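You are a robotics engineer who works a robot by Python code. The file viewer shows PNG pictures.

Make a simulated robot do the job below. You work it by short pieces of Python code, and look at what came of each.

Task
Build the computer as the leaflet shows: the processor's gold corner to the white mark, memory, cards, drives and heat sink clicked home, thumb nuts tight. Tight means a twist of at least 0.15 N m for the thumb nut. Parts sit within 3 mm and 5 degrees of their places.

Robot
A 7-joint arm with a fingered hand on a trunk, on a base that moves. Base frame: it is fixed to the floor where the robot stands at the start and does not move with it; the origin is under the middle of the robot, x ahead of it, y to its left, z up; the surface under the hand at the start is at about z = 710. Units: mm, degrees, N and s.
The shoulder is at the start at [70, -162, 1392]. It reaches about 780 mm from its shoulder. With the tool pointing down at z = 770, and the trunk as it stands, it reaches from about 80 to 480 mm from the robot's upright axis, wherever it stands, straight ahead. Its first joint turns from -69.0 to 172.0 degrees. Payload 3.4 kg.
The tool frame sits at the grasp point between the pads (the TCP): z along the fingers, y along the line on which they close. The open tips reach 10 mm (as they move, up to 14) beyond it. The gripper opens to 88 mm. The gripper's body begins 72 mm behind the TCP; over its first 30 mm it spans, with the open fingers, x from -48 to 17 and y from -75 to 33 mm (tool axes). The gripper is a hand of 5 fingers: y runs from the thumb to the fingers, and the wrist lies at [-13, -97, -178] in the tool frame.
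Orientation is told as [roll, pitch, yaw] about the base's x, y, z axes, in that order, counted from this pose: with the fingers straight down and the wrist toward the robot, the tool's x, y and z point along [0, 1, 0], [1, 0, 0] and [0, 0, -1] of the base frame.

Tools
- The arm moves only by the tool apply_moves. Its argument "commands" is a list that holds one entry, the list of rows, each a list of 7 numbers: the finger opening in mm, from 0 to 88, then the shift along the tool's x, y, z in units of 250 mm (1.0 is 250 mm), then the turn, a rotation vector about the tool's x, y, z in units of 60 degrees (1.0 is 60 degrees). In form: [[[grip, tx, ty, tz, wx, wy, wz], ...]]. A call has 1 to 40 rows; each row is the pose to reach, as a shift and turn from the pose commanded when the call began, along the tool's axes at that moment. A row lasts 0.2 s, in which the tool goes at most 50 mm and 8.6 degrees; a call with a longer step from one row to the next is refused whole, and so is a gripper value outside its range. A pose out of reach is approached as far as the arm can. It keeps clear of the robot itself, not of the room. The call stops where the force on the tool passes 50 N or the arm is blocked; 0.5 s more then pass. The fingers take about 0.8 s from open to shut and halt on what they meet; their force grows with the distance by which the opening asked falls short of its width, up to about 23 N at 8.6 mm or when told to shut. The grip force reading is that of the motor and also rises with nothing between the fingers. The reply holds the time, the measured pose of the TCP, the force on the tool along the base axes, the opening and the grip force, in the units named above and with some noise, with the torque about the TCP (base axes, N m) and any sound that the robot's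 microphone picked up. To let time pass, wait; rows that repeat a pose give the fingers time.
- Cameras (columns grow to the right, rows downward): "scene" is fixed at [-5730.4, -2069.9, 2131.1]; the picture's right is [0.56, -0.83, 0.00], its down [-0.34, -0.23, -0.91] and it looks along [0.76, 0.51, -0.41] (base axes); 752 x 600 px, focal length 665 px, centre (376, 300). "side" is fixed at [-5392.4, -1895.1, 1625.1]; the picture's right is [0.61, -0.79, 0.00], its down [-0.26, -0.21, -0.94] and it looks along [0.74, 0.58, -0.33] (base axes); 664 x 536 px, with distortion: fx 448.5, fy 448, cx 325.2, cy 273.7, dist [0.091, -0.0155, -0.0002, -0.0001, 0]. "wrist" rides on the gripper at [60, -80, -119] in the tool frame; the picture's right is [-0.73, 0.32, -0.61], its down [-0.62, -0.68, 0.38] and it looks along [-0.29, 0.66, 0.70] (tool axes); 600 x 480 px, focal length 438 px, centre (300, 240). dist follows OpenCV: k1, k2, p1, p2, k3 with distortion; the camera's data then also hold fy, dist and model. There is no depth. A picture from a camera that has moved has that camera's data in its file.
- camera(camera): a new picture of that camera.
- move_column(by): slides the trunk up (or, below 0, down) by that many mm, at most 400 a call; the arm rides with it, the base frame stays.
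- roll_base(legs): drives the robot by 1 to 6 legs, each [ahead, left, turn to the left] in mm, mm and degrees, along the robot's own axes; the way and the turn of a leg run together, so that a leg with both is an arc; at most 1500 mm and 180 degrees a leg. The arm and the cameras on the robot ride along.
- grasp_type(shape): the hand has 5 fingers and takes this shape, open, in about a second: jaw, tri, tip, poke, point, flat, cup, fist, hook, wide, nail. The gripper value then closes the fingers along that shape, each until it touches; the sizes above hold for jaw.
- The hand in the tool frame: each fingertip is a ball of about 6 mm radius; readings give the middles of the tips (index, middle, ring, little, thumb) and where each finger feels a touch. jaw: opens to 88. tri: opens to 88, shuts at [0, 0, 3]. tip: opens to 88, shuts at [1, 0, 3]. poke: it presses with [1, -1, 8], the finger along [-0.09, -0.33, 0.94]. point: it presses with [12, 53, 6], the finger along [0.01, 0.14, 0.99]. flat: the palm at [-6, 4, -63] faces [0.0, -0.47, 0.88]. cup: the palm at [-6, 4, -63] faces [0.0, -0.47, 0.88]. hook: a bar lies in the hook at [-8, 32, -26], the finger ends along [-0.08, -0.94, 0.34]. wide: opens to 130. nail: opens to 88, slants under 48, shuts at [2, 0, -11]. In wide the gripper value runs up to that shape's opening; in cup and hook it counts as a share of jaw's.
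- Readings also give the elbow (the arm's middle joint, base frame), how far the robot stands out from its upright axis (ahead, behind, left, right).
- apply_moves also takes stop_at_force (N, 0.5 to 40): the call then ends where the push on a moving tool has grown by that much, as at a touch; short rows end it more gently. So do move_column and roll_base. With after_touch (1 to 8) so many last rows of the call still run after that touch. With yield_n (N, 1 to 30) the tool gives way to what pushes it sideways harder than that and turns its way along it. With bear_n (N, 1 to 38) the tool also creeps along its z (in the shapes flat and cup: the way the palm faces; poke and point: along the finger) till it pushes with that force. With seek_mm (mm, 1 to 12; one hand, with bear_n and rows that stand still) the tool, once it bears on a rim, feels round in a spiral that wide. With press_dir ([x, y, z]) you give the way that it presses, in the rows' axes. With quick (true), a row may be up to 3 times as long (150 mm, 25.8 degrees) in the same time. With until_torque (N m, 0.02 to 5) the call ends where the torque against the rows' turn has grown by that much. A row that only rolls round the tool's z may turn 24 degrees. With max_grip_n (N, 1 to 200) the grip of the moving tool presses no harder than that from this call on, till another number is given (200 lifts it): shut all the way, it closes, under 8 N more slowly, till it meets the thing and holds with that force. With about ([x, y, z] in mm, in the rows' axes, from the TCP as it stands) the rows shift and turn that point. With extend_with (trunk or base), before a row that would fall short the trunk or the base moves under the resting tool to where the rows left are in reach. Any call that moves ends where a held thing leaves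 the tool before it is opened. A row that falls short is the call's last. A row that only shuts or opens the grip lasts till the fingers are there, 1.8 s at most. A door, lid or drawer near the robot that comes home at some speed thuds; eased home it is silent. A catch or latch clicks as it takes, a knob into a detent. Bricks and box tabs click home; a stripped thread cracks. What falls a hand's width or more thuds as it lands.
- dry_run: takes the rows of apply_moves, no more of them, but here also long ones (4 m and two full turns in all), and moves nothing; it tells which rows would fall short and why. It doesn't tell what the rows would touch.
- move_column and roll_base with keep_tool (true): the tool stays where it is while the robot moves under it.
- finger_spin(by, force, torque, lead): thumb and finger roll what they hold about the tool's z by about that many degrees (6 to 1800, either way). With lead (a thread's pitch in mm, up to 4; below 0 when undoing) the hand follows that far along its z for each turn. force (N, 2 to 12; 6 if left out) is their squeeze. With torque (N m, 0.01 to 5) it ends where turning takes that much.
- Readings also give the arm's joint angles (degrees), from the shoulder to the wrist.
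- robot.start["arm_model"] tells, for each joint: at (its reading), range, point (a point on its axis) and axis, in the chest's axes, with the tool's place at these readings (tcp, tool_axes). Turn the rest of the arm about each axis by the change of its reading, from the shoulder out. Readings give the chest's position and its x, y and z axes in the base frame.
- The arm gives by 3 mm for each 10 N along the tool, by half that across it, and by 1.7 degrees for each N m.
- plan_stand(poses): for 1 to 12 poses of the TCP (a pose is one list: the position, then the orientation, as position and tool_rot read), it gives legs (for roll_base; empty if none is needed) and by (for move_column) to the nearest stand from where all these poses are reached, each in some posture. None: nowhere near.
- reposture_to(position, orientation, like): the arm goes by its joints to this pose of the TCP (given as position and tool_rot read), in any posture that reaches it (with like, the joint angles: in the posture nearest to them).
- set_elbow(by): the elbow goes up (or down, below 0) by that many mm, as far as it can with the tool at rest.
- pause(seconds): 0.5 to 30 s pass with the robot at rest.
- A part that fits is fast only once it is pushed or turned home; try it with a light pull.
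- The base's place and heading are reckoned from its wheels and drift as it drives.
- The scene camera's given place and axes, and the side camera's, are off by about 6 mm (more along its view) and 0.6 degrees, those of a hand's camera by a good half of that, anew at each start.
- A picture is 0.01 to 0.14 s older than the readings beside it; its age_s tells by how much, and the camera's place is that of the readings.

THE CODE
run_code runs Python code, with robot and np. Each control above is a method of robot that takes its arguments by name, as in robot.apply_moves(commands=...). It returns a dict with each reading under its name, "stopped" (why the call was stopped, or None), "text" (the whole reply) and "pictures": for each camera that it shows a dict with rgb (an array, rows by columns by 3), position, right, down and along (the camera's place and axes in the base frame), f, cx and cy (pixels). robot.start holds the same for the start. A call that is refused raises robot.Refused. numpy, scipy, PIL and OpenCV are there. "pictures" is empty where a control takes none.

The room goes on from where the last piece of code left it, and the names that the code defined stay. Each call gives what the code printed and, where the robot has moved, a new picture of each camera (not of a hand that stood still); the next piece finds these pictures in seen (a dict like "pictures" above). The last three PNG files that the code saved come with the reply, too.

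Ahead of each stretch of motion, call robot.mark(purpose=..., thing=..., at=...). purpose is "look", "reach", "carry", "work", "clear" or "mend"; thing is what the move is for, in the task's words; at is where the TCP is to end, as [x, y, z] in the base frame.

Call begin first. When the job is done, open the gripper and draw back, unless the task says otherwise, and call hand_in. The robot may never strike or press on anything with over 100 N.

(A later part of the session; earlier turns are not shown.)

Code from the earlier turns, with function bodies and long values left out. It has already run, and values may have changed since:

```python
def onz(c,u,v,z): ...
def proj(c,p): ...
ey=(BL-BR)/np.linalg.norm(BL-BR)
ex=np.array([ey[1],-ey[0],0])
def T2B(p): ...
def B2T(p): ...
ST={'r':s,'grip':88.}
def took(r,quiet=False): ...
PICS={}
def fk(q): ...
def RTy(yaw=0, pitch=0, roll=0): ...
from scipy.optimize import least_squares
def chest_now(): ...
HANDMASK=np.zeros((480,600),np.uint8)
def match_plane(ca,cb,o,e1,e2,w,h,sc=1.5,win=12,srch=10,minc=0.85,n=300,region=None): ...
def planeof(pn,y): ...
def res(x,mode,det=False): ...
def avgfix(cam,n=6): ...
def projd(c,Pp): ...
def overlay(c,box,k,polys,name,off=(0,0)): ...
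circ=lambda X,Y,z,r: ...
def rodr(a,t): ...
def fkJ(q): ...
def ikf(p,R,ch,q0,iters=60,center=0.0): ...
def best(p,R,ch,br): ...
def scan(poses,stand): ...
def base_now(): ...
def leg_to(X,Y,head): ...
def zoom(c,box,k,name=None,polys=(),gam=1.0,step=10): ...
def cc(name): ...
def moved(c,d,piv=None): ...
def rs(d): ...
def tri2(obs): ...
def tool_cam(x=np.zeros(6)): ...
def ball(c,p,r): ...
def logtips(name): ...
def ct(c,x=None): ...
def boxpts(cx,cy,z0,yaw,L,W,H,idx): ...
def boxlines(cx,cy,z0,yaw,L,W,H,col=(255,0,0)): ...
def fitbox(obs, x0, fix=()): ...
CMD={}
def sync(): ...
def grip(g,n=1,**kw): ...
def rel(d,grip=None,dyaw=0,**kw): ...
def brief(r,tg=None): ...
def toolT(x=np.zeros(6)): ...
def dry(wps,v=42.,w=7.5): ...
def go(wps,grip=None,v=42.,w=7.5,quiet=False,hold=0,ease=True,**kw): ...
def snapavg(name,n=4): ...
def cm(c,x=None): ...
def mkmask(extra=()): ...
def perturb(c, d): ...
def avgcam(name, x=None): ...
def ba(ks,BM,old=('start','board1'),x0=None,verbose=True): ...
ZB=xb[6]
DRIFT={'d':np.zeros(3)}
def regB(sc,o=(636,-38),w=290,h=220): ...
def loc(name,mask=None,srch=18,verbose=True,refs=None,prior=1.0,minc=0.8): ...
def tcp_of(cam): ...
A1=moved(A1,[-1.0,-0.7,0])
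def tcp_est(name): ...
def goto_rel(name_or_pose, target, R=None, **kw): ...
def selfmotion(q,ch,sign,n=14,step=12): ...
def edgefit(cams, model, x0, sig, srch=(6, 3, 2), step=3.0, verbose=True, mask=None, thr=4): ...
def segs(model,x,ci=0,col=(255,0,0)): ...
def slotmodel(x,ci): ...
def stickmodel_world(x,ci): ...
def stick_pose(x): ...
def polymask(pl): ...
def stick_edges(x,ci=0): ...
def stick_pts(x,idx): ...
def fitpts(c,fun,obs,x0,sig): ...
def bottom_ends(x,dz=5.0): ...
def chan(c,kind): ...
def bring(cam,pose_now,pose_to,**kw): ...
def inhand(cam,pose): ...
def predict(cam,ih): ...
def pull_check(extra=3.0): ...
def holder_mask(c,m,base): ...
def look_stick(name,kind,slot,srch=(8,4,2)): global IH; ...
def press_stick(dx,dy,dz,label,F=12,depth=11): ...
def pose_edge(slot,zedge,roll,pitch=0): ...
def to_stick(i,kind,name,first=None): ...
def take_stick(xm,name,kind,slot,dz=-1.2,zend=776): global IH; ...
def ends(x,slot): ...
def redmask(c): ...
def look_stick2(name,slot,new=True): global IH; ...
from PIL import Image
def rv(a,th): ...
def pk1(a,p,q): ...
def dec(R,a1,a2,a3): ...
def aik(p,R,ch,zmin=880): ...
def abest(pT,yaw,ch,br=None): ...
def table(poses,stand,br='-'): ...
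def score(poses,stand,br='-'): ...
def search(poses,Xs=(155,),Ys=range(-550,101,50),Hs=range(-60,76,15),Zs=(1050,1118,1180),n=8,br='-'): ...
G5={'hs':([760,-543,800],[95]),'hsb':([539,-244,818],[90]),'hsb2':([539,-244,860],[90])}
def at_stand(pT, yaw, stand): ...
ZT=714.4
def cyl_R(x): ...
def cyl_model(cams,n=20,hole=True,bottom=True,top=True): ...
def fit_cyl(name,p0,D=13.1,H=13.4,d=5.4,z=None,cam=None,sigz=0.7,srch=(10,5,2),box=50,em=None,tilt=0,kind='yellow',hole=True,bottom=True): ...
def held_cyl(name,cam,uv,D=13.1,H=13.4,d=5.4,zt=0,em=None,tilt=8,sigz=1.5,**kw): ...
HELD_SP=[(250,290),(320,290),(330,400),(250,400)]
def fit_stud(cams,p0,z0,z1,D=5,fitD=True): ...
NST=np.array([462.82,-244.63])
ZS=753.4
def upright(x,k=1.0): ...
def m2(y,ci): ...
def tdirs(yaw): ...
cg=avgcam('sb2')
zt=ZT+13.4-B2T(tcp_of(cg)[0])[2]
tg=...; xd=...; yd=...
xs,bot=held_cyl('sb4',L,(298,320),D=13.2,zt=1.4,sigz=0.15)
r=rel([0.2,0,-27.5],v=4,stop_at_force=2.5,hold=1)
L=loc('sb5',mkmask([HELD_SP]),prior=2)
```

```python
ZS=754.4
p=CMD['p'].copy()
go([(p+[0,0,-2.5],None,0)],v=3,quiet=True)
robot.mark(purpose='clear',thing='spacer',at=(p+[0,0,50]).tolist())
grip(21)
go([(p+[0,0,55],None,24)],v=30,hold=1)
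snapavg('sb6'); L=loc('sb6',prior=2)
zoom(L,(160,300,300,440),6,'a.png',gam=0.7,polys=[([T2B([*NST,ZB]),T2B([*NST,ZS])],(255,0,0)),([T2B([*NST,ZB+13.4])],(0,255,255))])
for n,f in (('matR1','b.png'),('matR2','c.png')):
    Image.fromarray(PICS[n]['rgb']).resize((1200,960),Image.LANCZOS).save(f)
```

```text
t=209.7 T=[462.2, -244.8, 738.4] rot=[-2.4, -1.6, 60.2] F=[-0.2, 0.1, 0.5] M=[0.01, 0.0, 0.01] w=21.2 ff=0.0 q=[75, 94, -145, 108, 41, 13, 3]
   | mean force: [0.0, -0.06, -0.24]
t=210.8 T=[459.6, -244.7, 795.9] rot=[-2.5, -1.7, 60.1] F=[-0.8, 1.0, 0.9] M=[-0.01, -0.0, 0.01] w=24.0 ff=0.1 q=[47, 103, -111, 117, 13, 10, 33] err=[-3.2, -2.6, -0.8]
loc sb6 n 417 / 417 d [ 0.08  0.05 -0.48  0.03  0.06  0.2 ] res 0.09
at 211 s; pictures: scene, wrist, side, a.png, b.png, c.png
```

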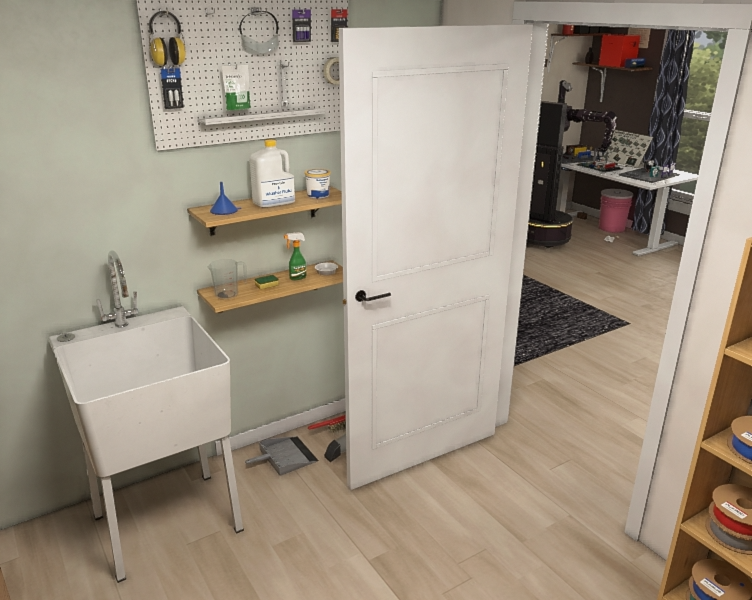

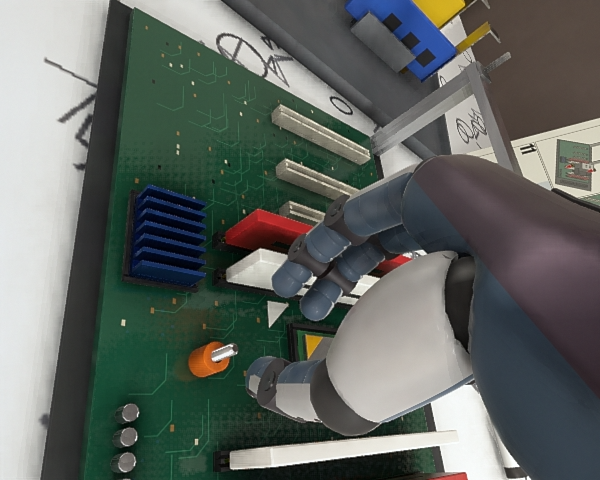

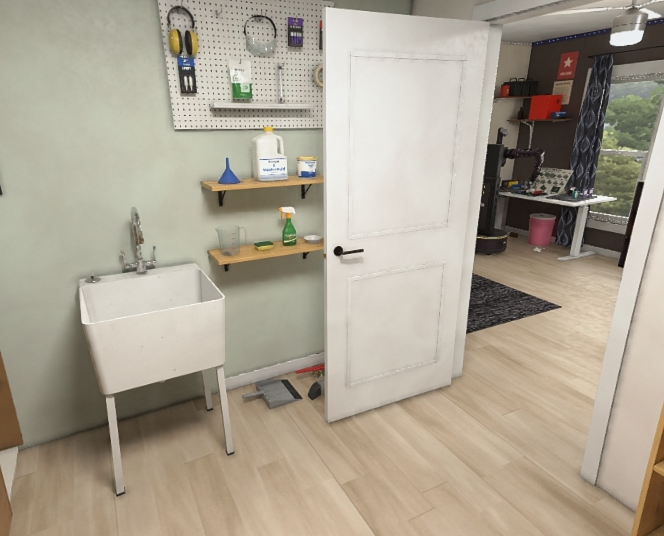

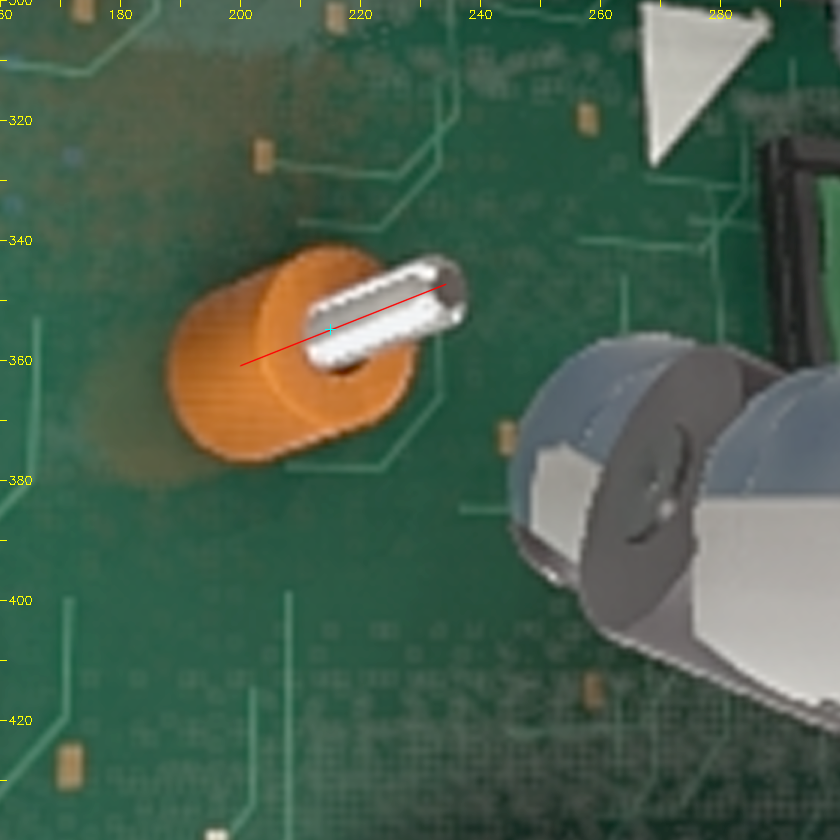

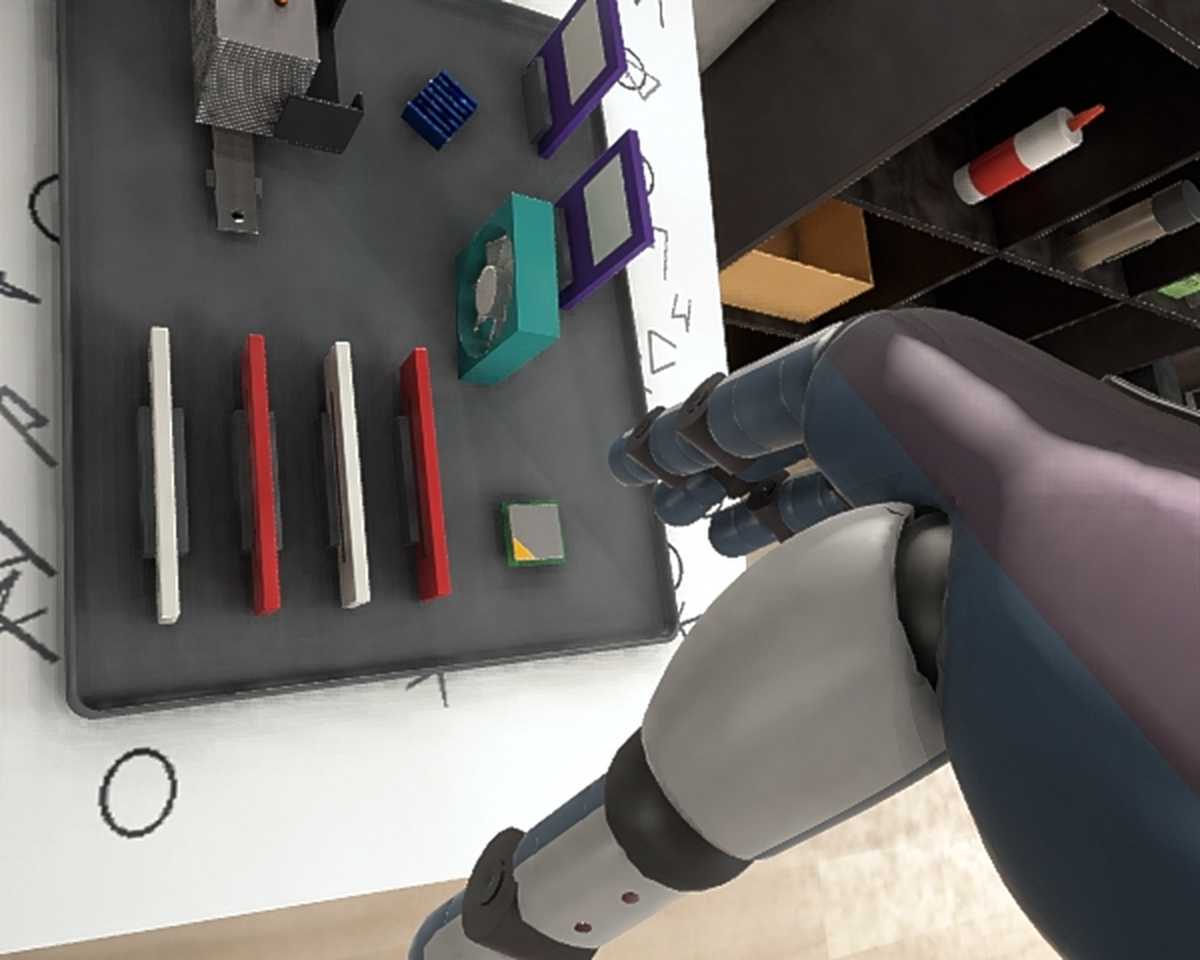

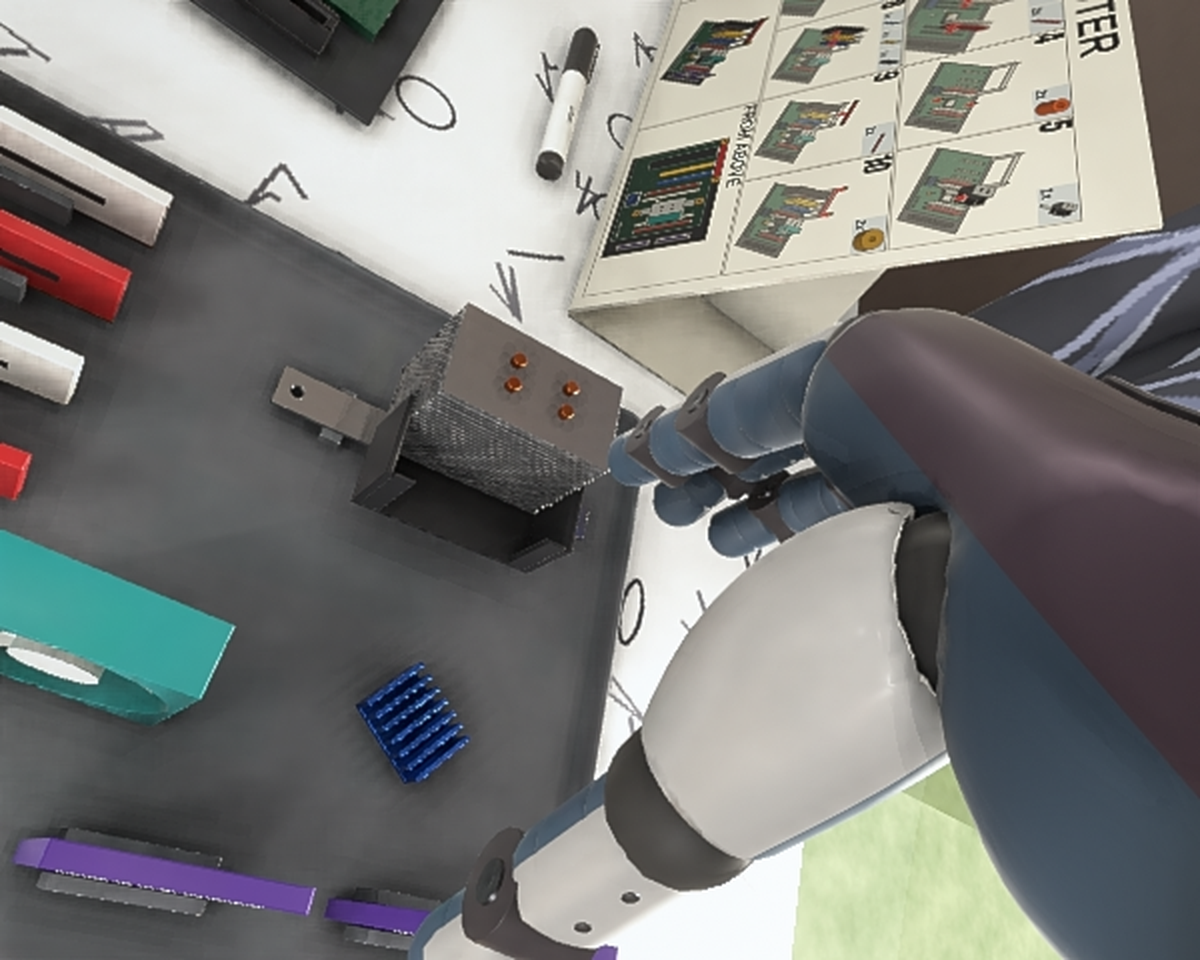

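```python
A2=avgcam('matR2')
zoom(A1,(80,0,200,130),8,'a.png',gam=0.6); zoom(A2,(125,140,325,300),6,'b.png',gam=0.6)
vis=[]
for k in PICS:
    try:
        c=avgcam(k); P=T2B([760,-543,790]); d=(P-c['position'])@c['along']; uv=proj(c,P)
        if d>0 and 0<uv[0]<600 and 0<uv[1]<480 and HANDMASK[int(uv[1]),int(uv[0])]: vis.append((k,uv.round().tolist(),round(d)))
    except Exception as e: pass
print(vis)
```

```text
[('matR1', [129.0, 5.0], 423), ('matR2', [256.0, 206.0], 380)]
at 211 s; pictures: a.png, b.png
```

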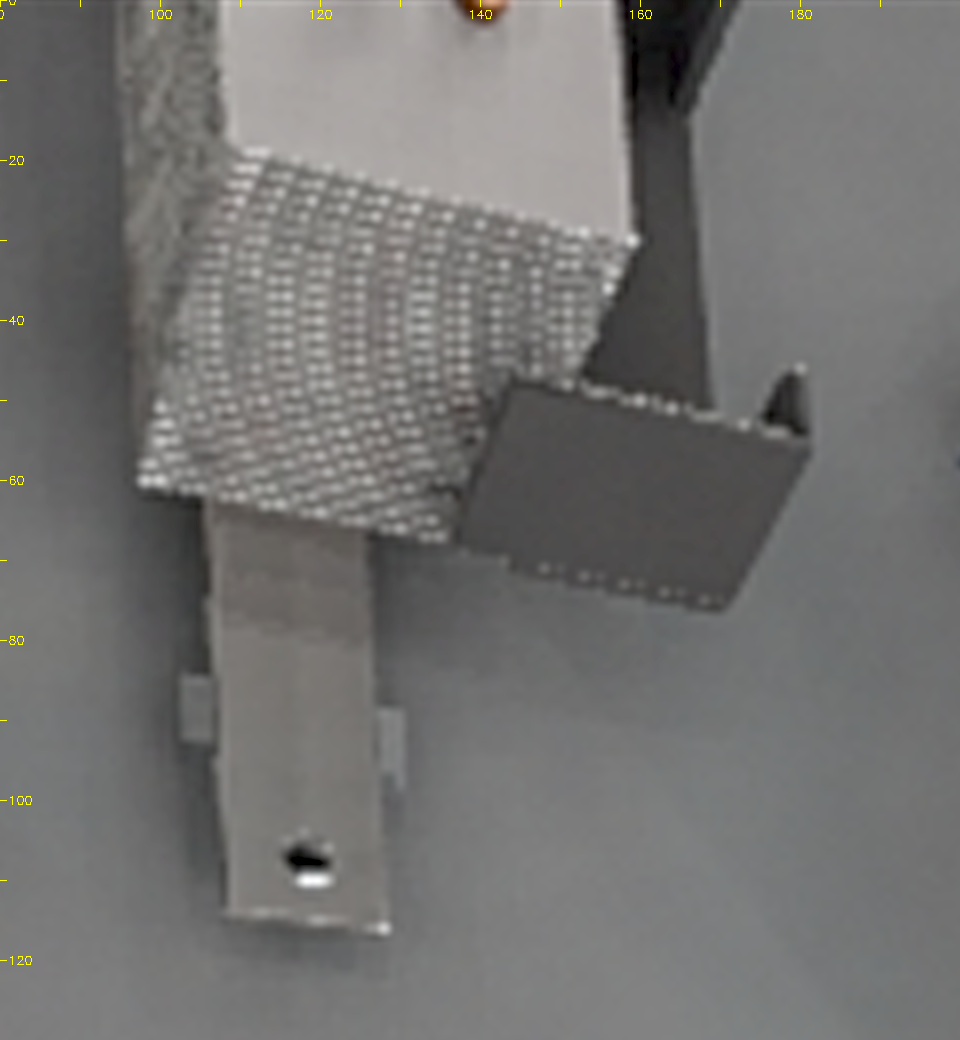

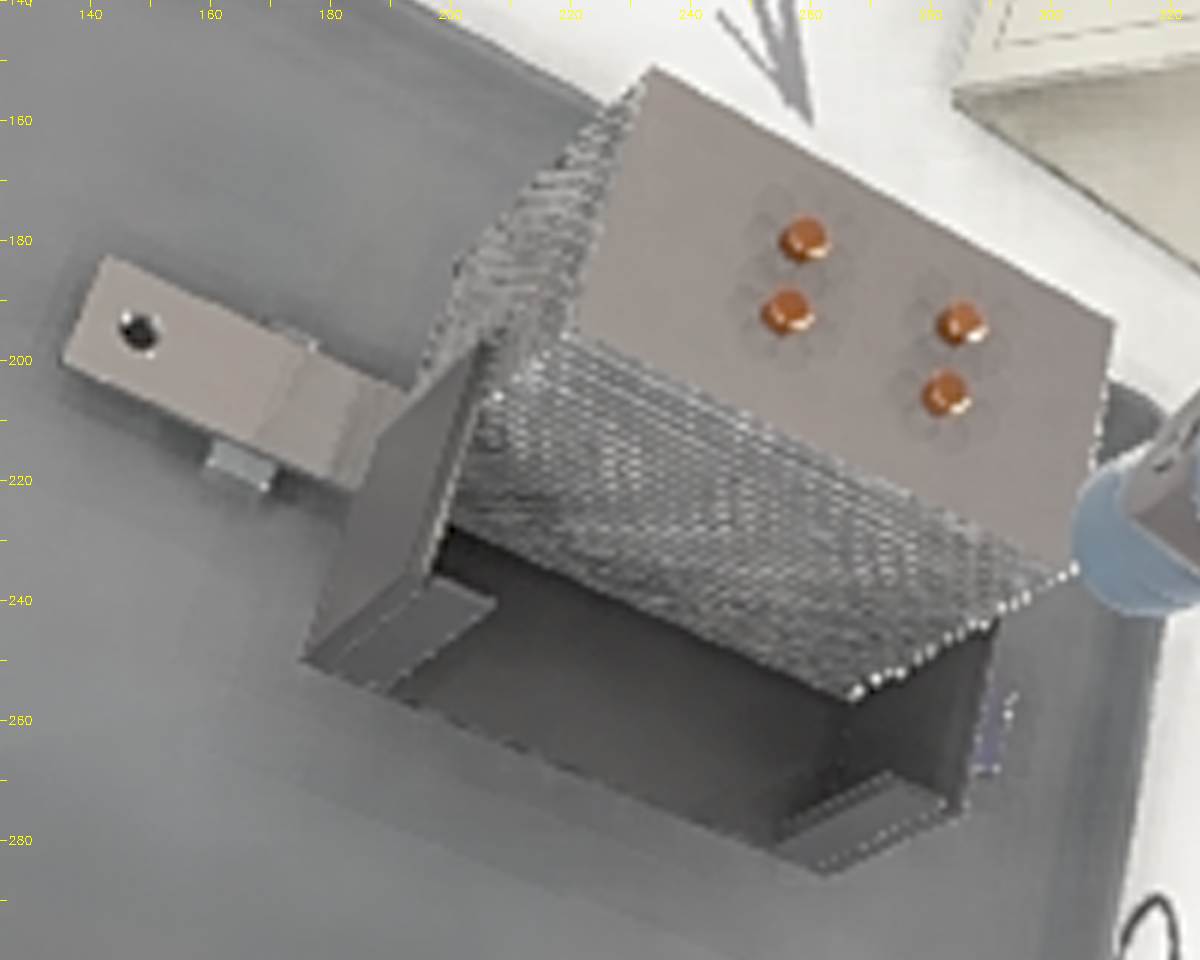

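```python
HP={'hole':((118.6,108),(148,195.3)),'barNL':((108.3,114),(142.7,182.7)),'barNR':((128.3,116.3),(135.5,199.8)),'topNL':((109.5,18),(233.7,151.2)),'topNR':((159.5,29.8),(220,195.8)),'holdT':((181.3,54.8),(194.5,238)),'holdB':((171,76.3),(175.3,249.7)),'holdI':((144,46.5),(205,196.5))}
for k,(a,b) in HP.items():
    p,e=tri2([(A1,*a),(A2,*b)]); print(k,B2T(p).round(1),np.round(e,1).tolist())
for uv in ((233.7,151.2),(220,195.8),(310.5,193.5),(304,234.8)): print(B2T(onz(A2,*uv,807.5)).round(1))
for uv in ((259.3,179),(256.5,191.3),(285.7,193),(283,205)): print(B2T(onz(A2,*uv,810.5)).round(1))
for st in ((150,-520,35,1178),(155,-540,40,1178),(155,-500,30,1178)):
    print(st); table({**G5,'hsup':([760,-543,860],[95]),'fan':([658,-689,783],[90]),'fanb':([539,-281,850],[90]),'d1':([712,-749,800],[90]),'d2':([818,-739,800],[90])},st)
```

```text
hole [ 682.6 -549.7  724.8] [[-0.3, -0.7], [-0.9, 0.1]]
barNL [ 673.6 -540.3  723.7] [[-0.3, -0.7], [-0.9, 0.1]]
barNR [ 675.3 -559.7  724.9] [[-0.3, -0.6], [-0.7, 0.1]]
topNL [ 716.9 -524.9  812.6] [[-0.2, -0.8], [-0.8, 0.1]]
topNR [ 721.5 -568.3  812.2] [[0.0, 0.1], [0.1, -0.0]]
holdT [ 722.4 -596.9  786.1] [[-0.0, -0.1], [-0.1, 0.0]]
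holdB [ 719.8 -596.7  750.4] [[-0.2, -0.4], [-0.6, 0.1]]
holdI [ 716.7 -560.1  788.2] [[0.1, 0.3], [0.3, -0.0]]
[ 718.7 -520.1  807.5]
[ 722.6 -565.2  807.5]
[ 798.3 -512.   807.5]
[ 803.2 -555.1  807.5]
[ 746.8 -532.5  810.5]
[ 748.2 -544.9  810.5]
[ 773.5 -529.7  810.5]
[ 774.5 -542.2  810.5]
(150, -520, 35, 1178)
  hs 95:28
  hsb 90:43
  hsb2 90:39
  hsup 95:27
  fan 90:33
  fanb 90:33
  d1 90:19
  d2 90:--
(155, -540, 40, 1178)
  hs 95:31
  hsb 90:43
  hsb2 90:38
  hsup 95:29
  fan 90:24
  fanb 90:32
  d1 90:22
  d2 90:--
(155, -500, 30, 1178)
  hs 95:28
  hsb 90:41
  hsb2 90:38
  hsup 95:27
  fan 90:31
  fanb 90:33
  d1 90:18
  d2 90:--
at 211 s; pictures: none, as the robot has not moved
```

```python
SR=(152,-525,36)
p,yw=at_stand([745,-545,880],95.8,SR); print(p,yw)
robot.mark(purpose='reach',thing='heat sink',at=T2B([758,-542,803]).tolist())
wps=[(T2B([520,-240,865]),RTy(65),40),(T2B([600,-215,882]),RTy(70),55),(T2B(p),RTy(yw),64)]
go(wps)
leg=leg_to(*SR); print(leg)
r=robot.roll_base(legs=[leg]); took(r,True); brief(r); sync(); print(base_now())
snapavg('hs0'); C=avgcam('hs0'); Image.fromarray(C['rgb']).resize((1200,960),Image.LANCZOS).save('a.png')
```

```text
[ 700.06752469 -187.24197168  880.        ] 75.0690742199348
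t=212.8 T=[699.2, -188.4, 877.9] rot=[0.0, -0.2, 75.2] F=[0.6, 0.1, -0.1] M=[-0.01, -0.01, 0.01] w=63.6 ff=0.1 q=[-63, 119, 18, 80, -9, 40, 80] err=[-0.9, -1.2, -2.1]
[-246.8626364914353, -513.1863028100174, 20.730925780065185]
t=216.3 T=[751.4, -544.9, 878.8] rot=[-0.2, 0.0, 96.0] F=[0.3, 0.3, 0.4] M=[0.03, 0.03, 0.01] w=63.6 ff=0.2 q=[-62, 119, 18, 81, -9, 40, 80]
(np.float64(164.65506674519327), np.float64(-524.6249698547869), np.float64(36.36907421993482))
at 216 s; pictures: scene, wrist, side, a.png
```

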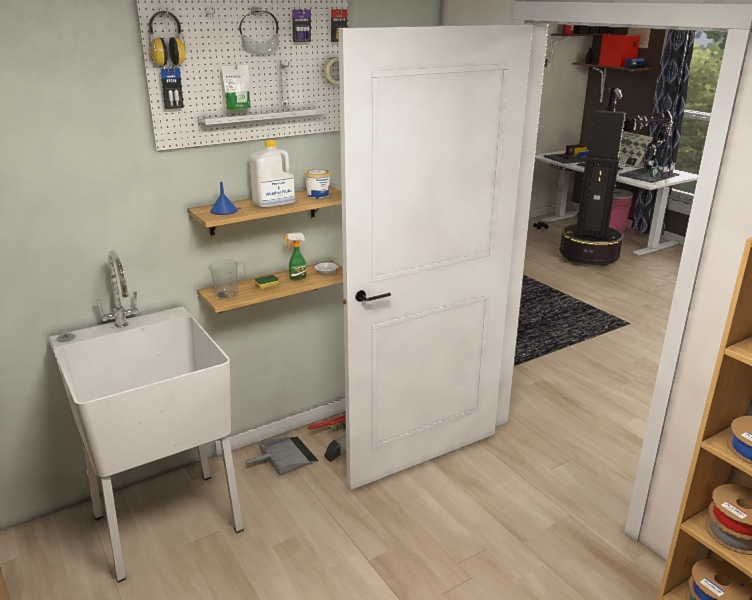

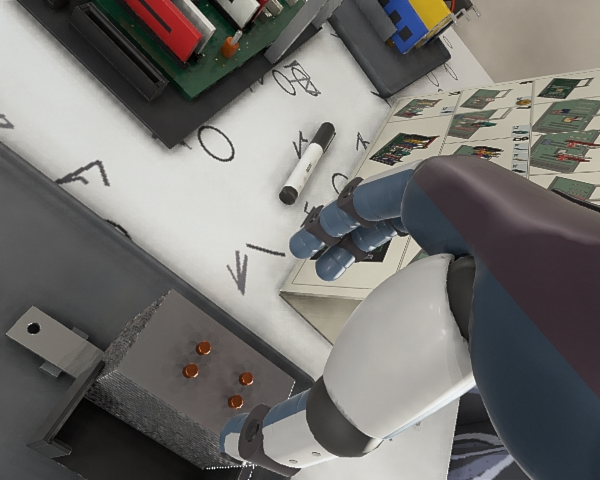

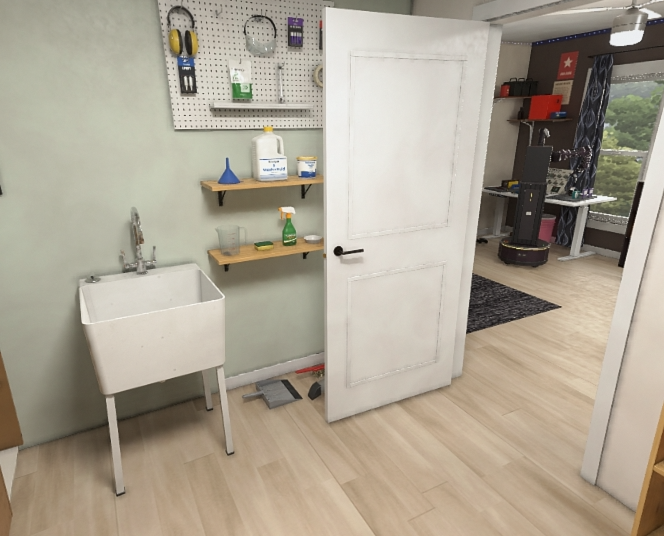

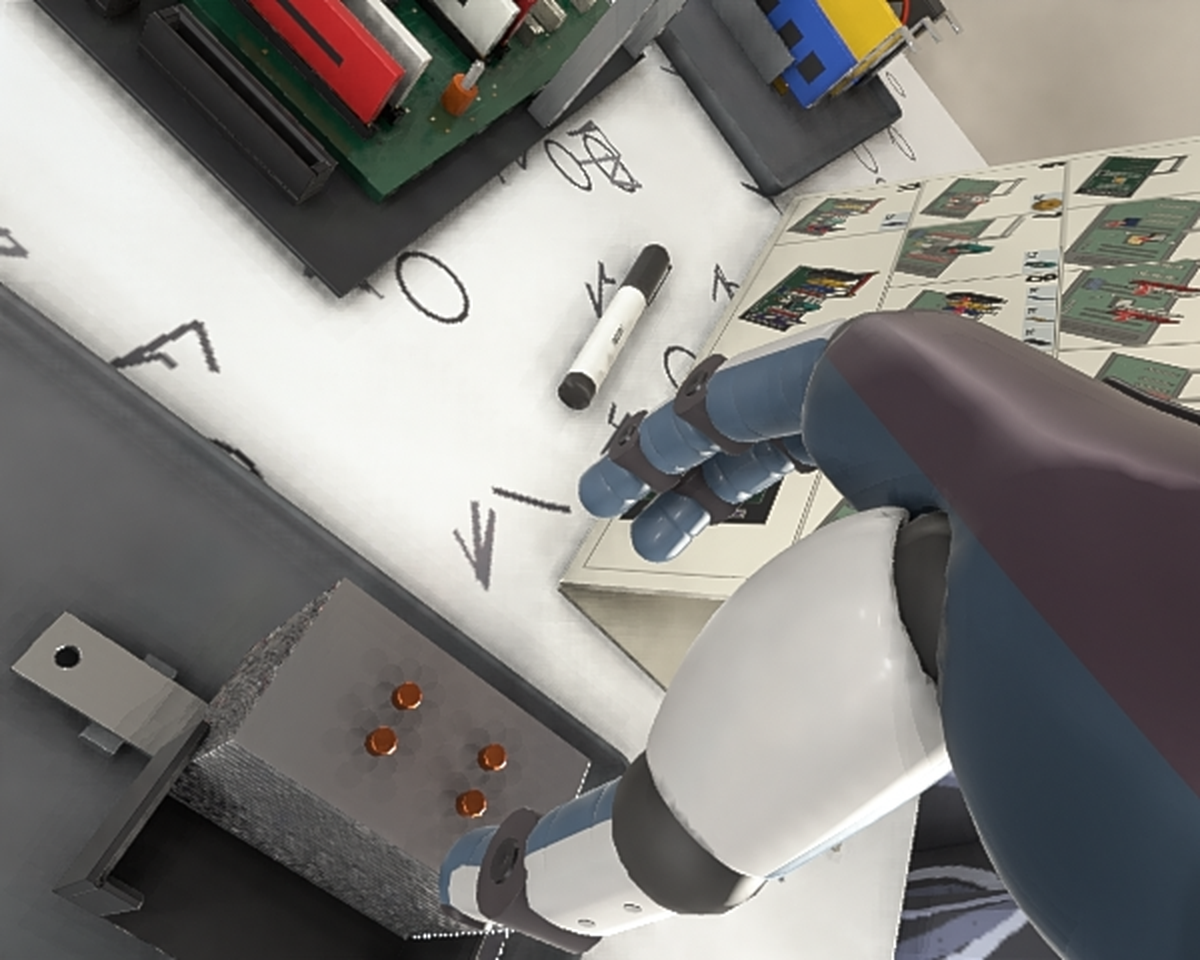

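```python
mm=match_plane(A2,C,T2B([800,-200,710]),-ey,-ex,280,260,sc=2,win=12,srch=20,minc=0.85)
Pw=np.array([m[2] for m in mm]);uv=np.array([m[1] for m in mm]); Q=np.array([onz(C,*u,710) for u in uv]); D=np.array([B2T(a-b) for a,b in zip(Pw,Q)])[:,:2]
cnt=(np.linalg.norm(D[:,None]-D[None],axis=2)<1.0).sum(1); ok=np.linalg.norm(D-D[cnt.argmax()],axis=1)<1.5
print(len(mm),ok.sum(),D[ok].mean(0),D[ok].std(0))
zoom(C,(0,280,310,480),4,'a.png',gam=0.6)
```

```text
61 37 [-0.78151809  3.81882362] [0.37561091 0.38804788]
at 216 s; pictures: a.png
```

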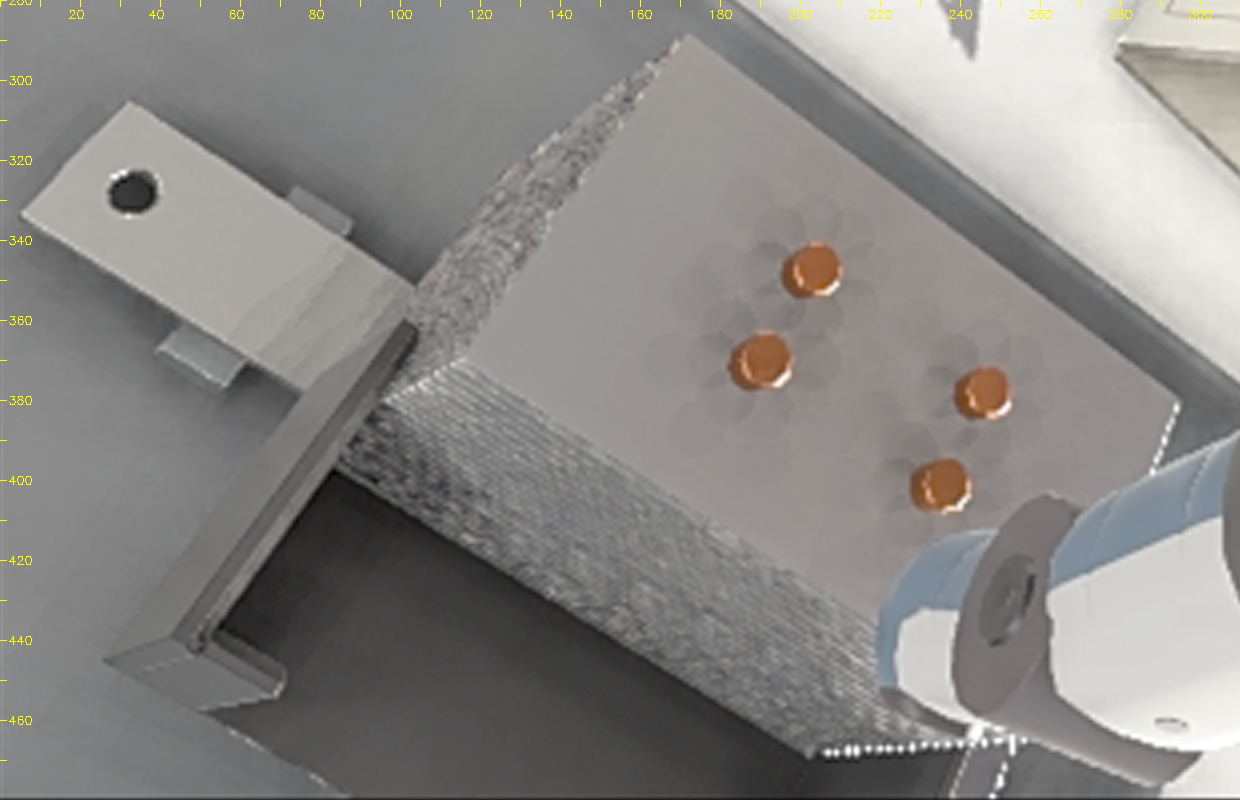

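```python
DRIFT['d']=(-0.8,3.8,0); Cm=moved(C,DRIFT['d'])
names=['L','W','Hb','Lb','Wb','px','py','ph','Lh','Wh','zt','zb','yi','Hf']; g0=[79,44,88,86,20,13,6.2,3,41,53,26,62,14,58]
def hs_pts(g):
    L_,W_,Hb,Lb,Wb,px,py,ph,Lh,Wh,zt,zb,yi,Hf=g
    return dict(NL=(-L_/2,W_/2,0),NR=(-L_/2,-W_/2,0),FL=(L_/2,W_/2,0),FR=(L_/2,-W_/2,0),hole=(-76.37,0,-Hb),bNL=(-Lb,Wb/2,-Hb),bNR=(-Lb,-Wb/2,-Hb),pNL=(-px,py,ph),pNR=(-px,-py,ph),pFL=(px,py,ph),pFR=(px,-py,ph),hT=(-Lh,-Wh,-zt),hB=(-Lh,-Wh,-zb),hI=(-Lh,-yi,-zt),fFR=(L_/2,-W_/2,-Hf))
OB=[(A1,dict(NL=(109.5,18),NR=(159.5,29.8),hole=(118.6,108),bNL=(108.3,114),bNR=(128.3,116.3),hT=(181.3,54.8),hB=(171,76.3),hI=(144,46.5))),
(A2,dict(NL=(233.7,151.2),NR=(220,195.8),FL=(310.5,193.5),FR=(304,234.8),hole=(148,195.3),bNL=(142.7,182.7),bNR=(135.5,199.8),pNL=(259.3,179),pNR=(256.5,191.3),pFL=(285.7,193),pFR=(283,205),hT=(194.5,238),hB=(175.3,249.7),hI=(205,196.5),fFR=(267,256))),
(Cm,dict(NL=(172,288.3),NR=(116.8,369.8),FL=(295.2,380.7),hole=(33.5,327.8),bNL=(32.7,305.2),bNR=(5.3,333.5),pNL=(204.3,346.3),pNR=(191.5,369),pFL=(247,377.3),pFR=(236.3,400.8),hT=(47,443),hB=(26,444.8),hI=(101.5,359.5),fFR=(202,469)))]
def f(v):
    o,R=stick_pose([*v[:4],0,0]); P=hs_pts(v[4:18]); out=[]
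    for i,(c,ob) in enumerate(OB):
        cc=perturb(c,v[18+6*i:24+6*i]); out.append((proj(cc,np.array([T2B(o+R@np.array(P[k])) for k in ob]))-np.array(list(ob.values()))).ravel()/0.5)
    return np.r_[np.concatenate(out),v[18:]/np.tile([1,1,0.6,.1,.1,.15],3)]
o=least_squares(f,np.r_[758.5,-542.5,812.4,5.8,g0,np.zeros(18)],loss='soft_l1'); HG=o.x[4:18]; xh=np.r_[o.x[:4],0,0]
print(xh.round(2),dict(zip(names,HG.round(2)))); print(o.x[18:].round(2)); print((o.fun[:-18]*0.5).round(1))
```

```text
[ 759.18 -540.73  810.56    5.56    0.      0.  ] {'L': np.float64(79.83), 'W': np.float64(43.79), 'Hb': np.float64(88.34), 'Lb': np.float64(84.74), 'Wb': np.float64(19.6), 'px': np.float64(13.07), 'py': np.float64(6.09), 'ph': np.float64(3.38), 'Lh': np.float64(43.38), 'Wh': np.float64(50.94), 'zt': np.float64(24.45), 'zb': np.float64(63.61), 'yi': np.float64(14.04), 'Hf': np.float64(60.74)}
[-0.2   1.15 -0.2   0.08  0.02  0.03 -0.23 -0.18  0.02 -0.03  0.04 -0.07  0.46 -0.71  0.18 -0.02 -0.01  0.17]
[-0.9 -0.4 -0.5  0.4 -0.3 -0.4  0.3 -0.6  0.2 -0.1  0.6  0.8 -0.2  0.1  0.3  0.6 -0.3 -0.6  0.6 -1.4  0.3 -0.  -0.4  0.6 -0.   0.1 -0.1 -0.2 -0.1  0.5  0.2
  0.3  0.   0.  -0.2  0.2  0.1  0.1 -0.7 -2.6  0.2  0.6  1.  -0.  -0.5 -0.1  0.2  0.1 -0.7 -0.6 -0.3 -1.  -0.6 -0.  -0.4 -0.   0.1  0.1  0.1  0.5 -0.   0.9
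  0.4  0.2  0.3  0.2 -2.3 -3.7  0.8  0.5  1.2  0.2  0.2 -1.1]
at 216 s; pictures: none, as the robot has not moved
```

```python
def m2o(p): return np.array(p,float)-np.r_[DRIFT['d'][:2],0][:len(p)]
tg=m2o([xh[0],xh[1],xh[2]-9]); print(tg)
dry([(T2B(tg),RTy(95.56)),(T2B(tg+[0,0,55]),None),(T2B([690,-520,868]),RTy(94)),(T2B([560,-330,868]),RTy(90.3)),(T2B([540,-248,866]),RTy(90.3)),(T2B([540,-248,818]),RTy(90.3))])
goto_rel('hs0',tg+[0,0,22],RTy(95.56),v=25,hold=1)
def hs_edges(x,ci=0,g=None):
    L_,W_,Hb,Lb,Wb,px,py,ph,Lh,Wh,zt,zb,yi,Hf=HG if g is None else g
    o,R=stick_pose(x); P=lambda *p:T2B(o+R@np.array(p)); a=L_/2;b=W_/2;w=Wb/2
    out=[(P(-a+1,b,0),P(a-1,b,0)),(P(-a,b-1,0),P(-a,-b+1,0)),(P(-a+1,-b,0),P(a-1,-b,0)),(P(-a,b,-1),P(-a,b,-30)),
         (P(-Lb+1,w,-Hb),P(-66,w,-Hb)),(P(-Lb+1,-w,-Hb),P(-66,-w,-Hb)),(P(-Lb,w-1,-Hb),P(-Lb,-w+1,-Hb))]
    A=np.arange(9)*np.pi/4
    out+=[(P(-76.37+3.0*np.cos(A[i]),3.0*np.sin(A[i]),-Hb),P(-76.37+3.0*np.cos(A[i+1]),3.0*np.sin(A[i+1]),-Hb)) for i in range(8)]
    for sx in(-1,1):
        for sy in(-1,1): out+=[(P(sx*px+2.9*np.cos(A[i]),sy*py+2.9*np.sin(A[i]),ph),P(sx*px+2.9*np.cos(A[i+1]),sy*py+2.9*np.sin(A[i+1]),ph)) for i in range(8)]
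    return out
snapavg('hs1'); C=moved(avgcam('hs1'),DRIFT['d']); print(B2T(tcp_of(C)[0]))
zoom(C,(0,160,400,480),3,'a.png',gam=0.6,polys=segs(hs_edges,xh,col=(0,255,255)))
```

```text
[ 759.98094614 -544.52920766  801.56246359]
would fall short: row 2, 3, 11, 12, 13, 14, 15 (row 2: joint 1 at its end (1 is at the shoulder); short by 37.0 mm and 0.0 degrees; another posture of the arm reaches the last pose; with extend_with the robot looks for a place from which the rows are in reach)

t=217.8 T=[755.4, -546.6, 854.8] rot=[-0.1, -0.1, 96.0] F=[0.4, -0.4, -0.3] M=[0.0, 0.0, 0.01] w=63.6 ff=0.1 q=[-66, 129, 4, 77, 20, 41, 59] err=[0.0, 0.0, 0.0]
   | out of reach, approached as far as the arm can: row 2 (row 2: joint 1 at its end (1 is at the shoulder); short by 5.0 mm and 0.0 degrees)
[ 755.03777316 -541.6234015   854.58717129]
at 218 s; pictures: scene, wrist, side, a.png
```

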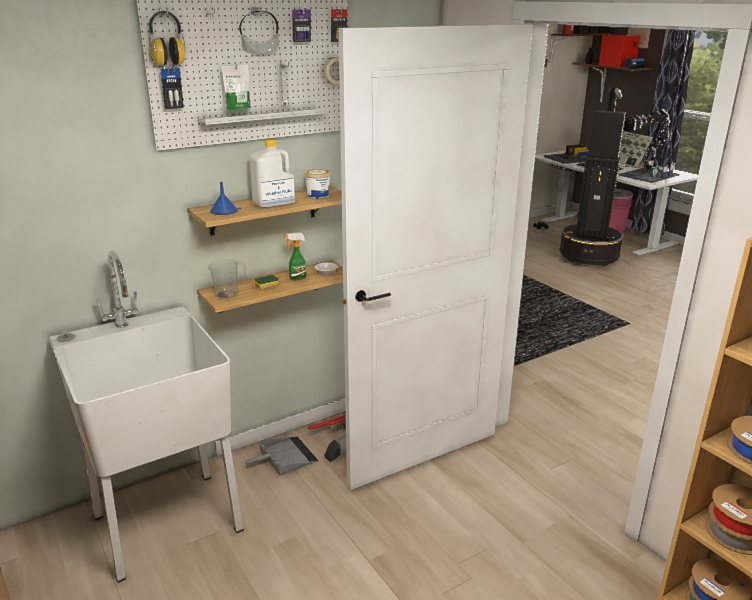

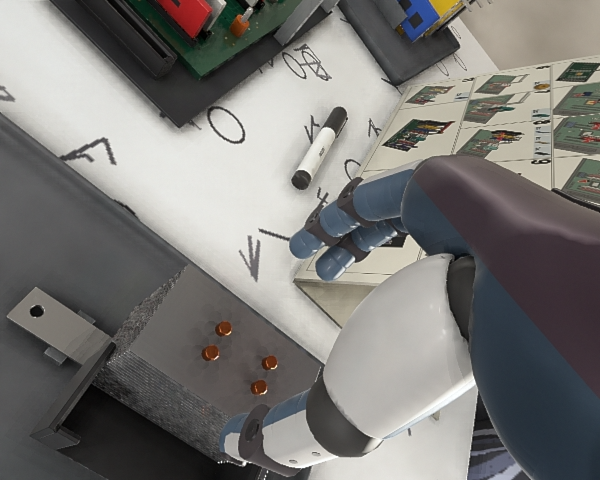

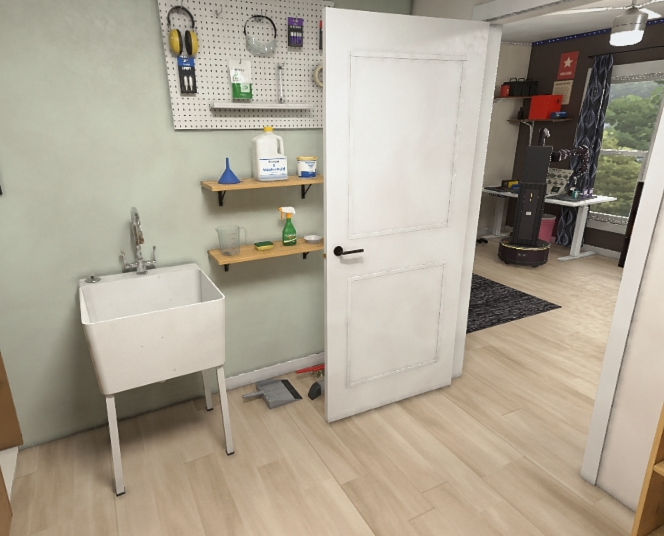

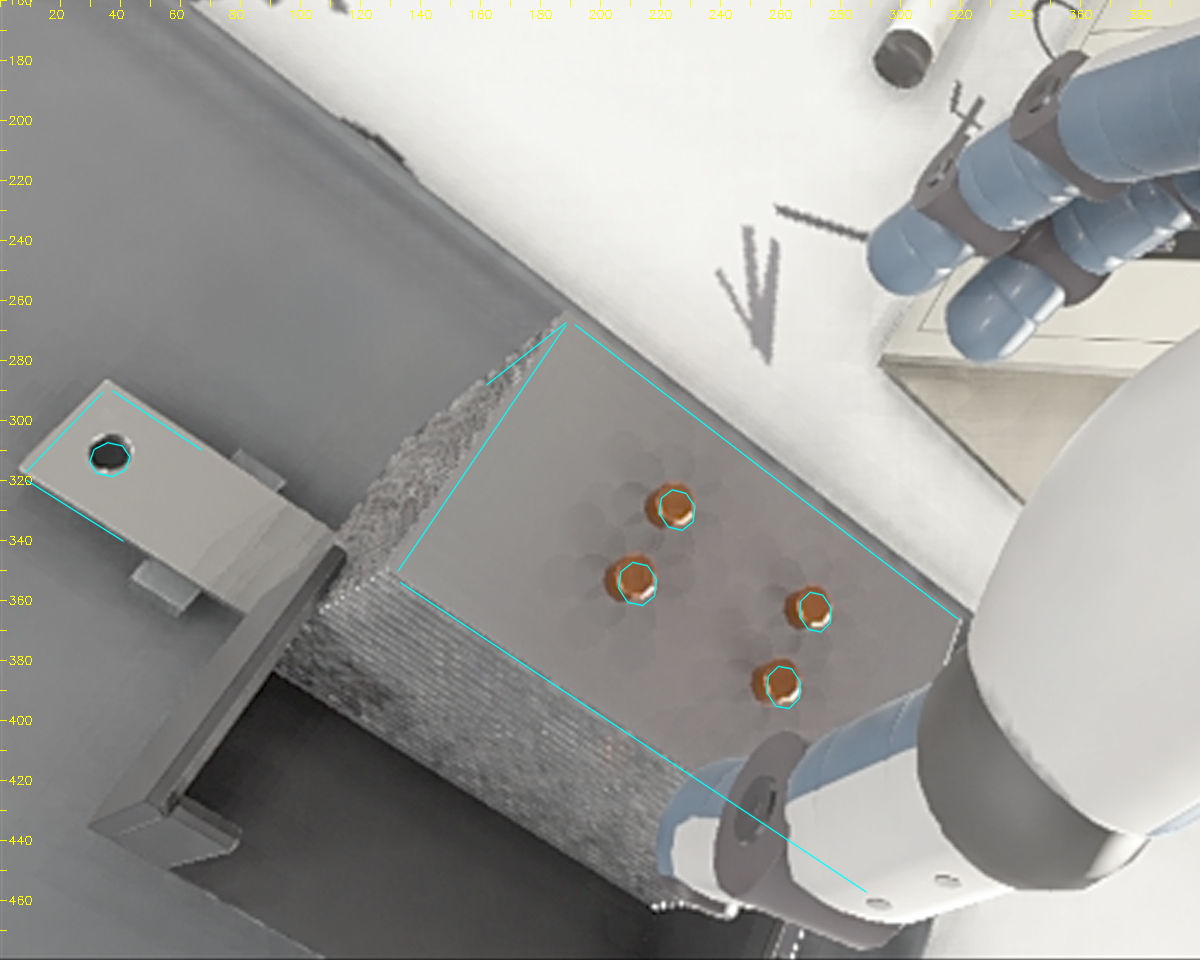

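```python
print(ST['r']['elbow'])
def manifold(p=None,R=None,ch=None,step=1):
    o=aik(CMD['p'] if p is None else p,CMD['R'] if R is None else R,chest_now() if ch is None else ch); o=o[np.lexsort((o[:,8],o[:,5]>0))]
    for r_ in o[::step]: print(r_.round().astype(int))
manifold()
```

```text
[285.3, -879.7, 1231.1]
[  24   57  -14   76   91  -78  -66    3 1027]
[  26   60  -21   76   95  -74  -66    7 1041]
[  29   63  -28   76  100  -70  -67   11 1055]
[  33   66  -37   76  105  -66  -68   15 1070]
[  39   68  -47   76  110  -63  -69   18 1085]
[  47   70  -60   76  115  -59  -71   22 1100]
[  56   72  -74   76  121  -55  -73   26 1115]
[  67   72  -89   76  127  -52  -76   29 1130]
[  78   72 -104   76  134  -49  -79   30 1144]
[  88   71 -118   76  141  -46  -83   23 1158]
[  96   69 -131   76  149  -44  -88   15 1172]
[ 102   66 -141   76  157  -42  -93    6 1184]
[  99   16  136   76  -92  -77 -150    4 1201]
[ 101   19  140   76  -96  -74 -150    7 1211]
[ 103   22  144   76 -101  -70 -149    3 1220]
[  24   57  -14   76  -89   78  114    3 1027]
[  26   60  -21   76  -85   74  114    7 1041]
[  29   63  -28   76  -80   70  113   11 1055]
[  33   66  -37   76  -75   66  112   15 1070]
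[  39   68  -47   76  -70   63  111   18 1085]
[  47   70  -60   76  -65   59  109   22 1100]
[  56   72  -74   76  -59   55  107   26 1115]
[  67   72  -89   76  -53   52  104   29 1130]
[  78   72 -104   76  -46   49  101   32 1144]
[  88   71 -118   76  -39   46   97   29 1158]
[  96   69 -131   76  -31   44   92   16 1172]
[ 102   66 -141   76  -23   42   87    6 1184]
[  99   16  136   76   88   78   30    3 1201]
[ 101   19  140   76   84   74   30    7 1211]
[ 103   22  144   76   79   70   31    3 1220]
at 218 s; pictures: none, as the robot has not moved
```

```python
q0=np.array(ST['r']['joint angles']); ch=chest_now()
def swing(q0,q1,ch,n=10):
    out=[]
    for t in np.linspace(0,1,n+1):
        p,R,pts=fk(q0*(1-t)+np.array(q1)*t); P=ch[0]+ch[1]@p; Rw=ch[1]@R
        out.append([*B2T(P),*B2T(P+Rw@[60,-80,-119]),np.degrees(np.arccos(-Rw[2,2]))])
    return np.array(out)
for pT in ([750,-545,880],[700,-545,890]):
    o=aik(T2B(pT),RTy(95.6),ch)
    for r_ in o[(o[:,7]>17)]:
        s=swing(q0,r_[:7],ch); print(pT,r_.round().astype(int),'min',s[:,:3].min(0).round(),'max',s[:,:3].max(0).round(),'camz',s[:,5].min().round(),'tilt',s[:,6].max().round())
```

```text
code133:6: RuntimeWarning: invalid value encountered in arccos
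  out.append([*B2T(P),*B2T(P+Rw@[60,-80,-119]),np.degrees(np.arccos(-Rw[2,2]))])
[750, -545, 880] [  99   72 -127   81  140  -46  -79   20 1177] min [ 750. -850.  808.] max [ 881. -545.  969.] camz 922.0 tilt nan
[750, -545, 880] [  88   74 -112   81  133  -49  -75   31 1162] min [ 750. -842.  821.] max [ 888. -545.  973.] camz 937.0 tilt nan
[750, -545, 880] [  75   75  -95   81  127  -52  -72   29 1147] min [ 750. -829.  834.] max [ 893. -545.  973.] camz 950.0 tilt nan
[750, -545, 880] [  62   74  -78   81  121  -56  -69   25 1131] min [ 750. -813.  844.] max [ 898. -545.  971.] camz 960.0 tilt nan
[750, -545, 880] [  50   73  -61   81  115  -59  -67   22 1114] min [ 750. -797.  852.] max [ 900. -545.  966.] camz 966.0 tilt nan
[750, -545, 880] [  41   71  -47   81  110  -63  -65   18 1098] min [ 750. -784.  855.] max [ 904. -545.  962.] camz 970.0 tilt nan
[750, -545, 880] [  99   72 -127   81  -40   46  101   20 1177] min [ 715. -757.  837.] max [ 786. -545.  929.] camz 951.0 tilt nan
[750, -545, 880] [  88   74 -112   81  -47   49  105   32 1162] min [ 721. -746.  847.] max [ 785. -545.  932.] camz 963.0 tilt nan
[750, -545, 880] [  75   75  -95   81  -53   52  108   29 1147] min [ 727. -731.  855.] max [ 783. -545.  932.] camz 974.0 tilt nan
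[750, -545, 880] [  62   74  -78   81  -59   56  111   25 1131] min [ 731. -716.  855.] max [ 780. -545.  930.] camz 974.0 tilt nan
[750, -545, 880] [  50   73  -61   81  -65   59  113   22 1114] min [ 733. -701.  855.] max [ 776. -545.  927.] camz 974.0 tilt nan
[750, -545, 880] [  41   71  -47   81  -70   63  115   18 1098] min [ 732. -688.  855.] max [ 771. -545.  924.] camz 974.0 tilt nan
[700, -545, 890] [  97   81 -120   97  124  -44  -65   27 1171] min [ 700. -805.  845.] max [ 870. -545.  975.] camz 956.0 tilt nan
[700, -545, 890] [  69   82  -88   97  118  -48  -61   33 1152] min [ 700. -775.  855.] max [ 875. -545.  967.] camz 974.0 tilt nan
[700, -545, 890] [  43   81  -57   97  113  -53  -58   28 1133] min [ 700. -738.  855.] max [ 878. -545.  955.] camz 974.0 tilt nan
[700, -545, 890] [  26   78  -37   97  108  -57  -56   24 1114] min [ 700. -718.  855.] max [ 879. -545.  945.] camz 974.0 tilt nan
[700, -545, 890] [  17   74  -24   97  104  -62  -55   19 1094] min [ 700. -708.  855.] max [ 880. -545.  939.] camz 974.0 tilt nan
[700, -545, 890] [  97   81 -120   97  -56   44  115   27 1171] min [ 685. -735.  855.] max [ 775. -545.  935.] camz 974.0 tilt nan
[700, -545, 890] [  69   82  -88   97  -62   48  119   33 1152] min [ 693. -706.  855.] max [ 769. -545.  929.] camz 974.0 tilt nan
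[700, -545, 890] [  43   81  -57   97  -67   53  122   28 1133] min [ 695. -675.  855.] max [ 762. -545.  919.] camz 974.0 tilt nan
[700, -545, 890] [  26   78  -37   97  -72   57  124   24 1114] min [ 694. -654.  855.] max [ 756. -545.  913.] camz 974.0 tilt nan
[700, -545, 890] [  17   74  -24   97  -76   62  125   19 1094] min [ 690. -642.  855.] max [ 754. -545.  909.] camz 974.0 tilt nan
[700, -545, 890] [ -49  113    9   97  -22   32   91   17 1238] min [ 700. -555.  855.] max [ 754. -545.  890.] camz 974.0 tilt nan
[700, -545, 890] [ -49  130   -8   97   24   32   54   17 1284] min [ 700. -545.  855.] max [ 754. -543.  890.] camz 974.0 tilt nan
[700, -545, 890] [ -48  126   -5   97   13   31   63   18 1275] min [ 700. -547.  855.] max [ 754. -545.  890.] camz 974.0 tilt nan
[700, -545, 890] [ -47  121   -1   97    1   30   73   19 1264] min [ 700. -550.  855.] max [ 754. -545.  890.] camz 974.0 tilt nan
[700, -545, 890] [ -48  117    4   97  -10   31   82   18 1252] min [ 700. -553.  855.] max [ 754. -545.  890.] camz 974.0 tilt nan
at 218 s; pictures: none, as the robot has not moved
```

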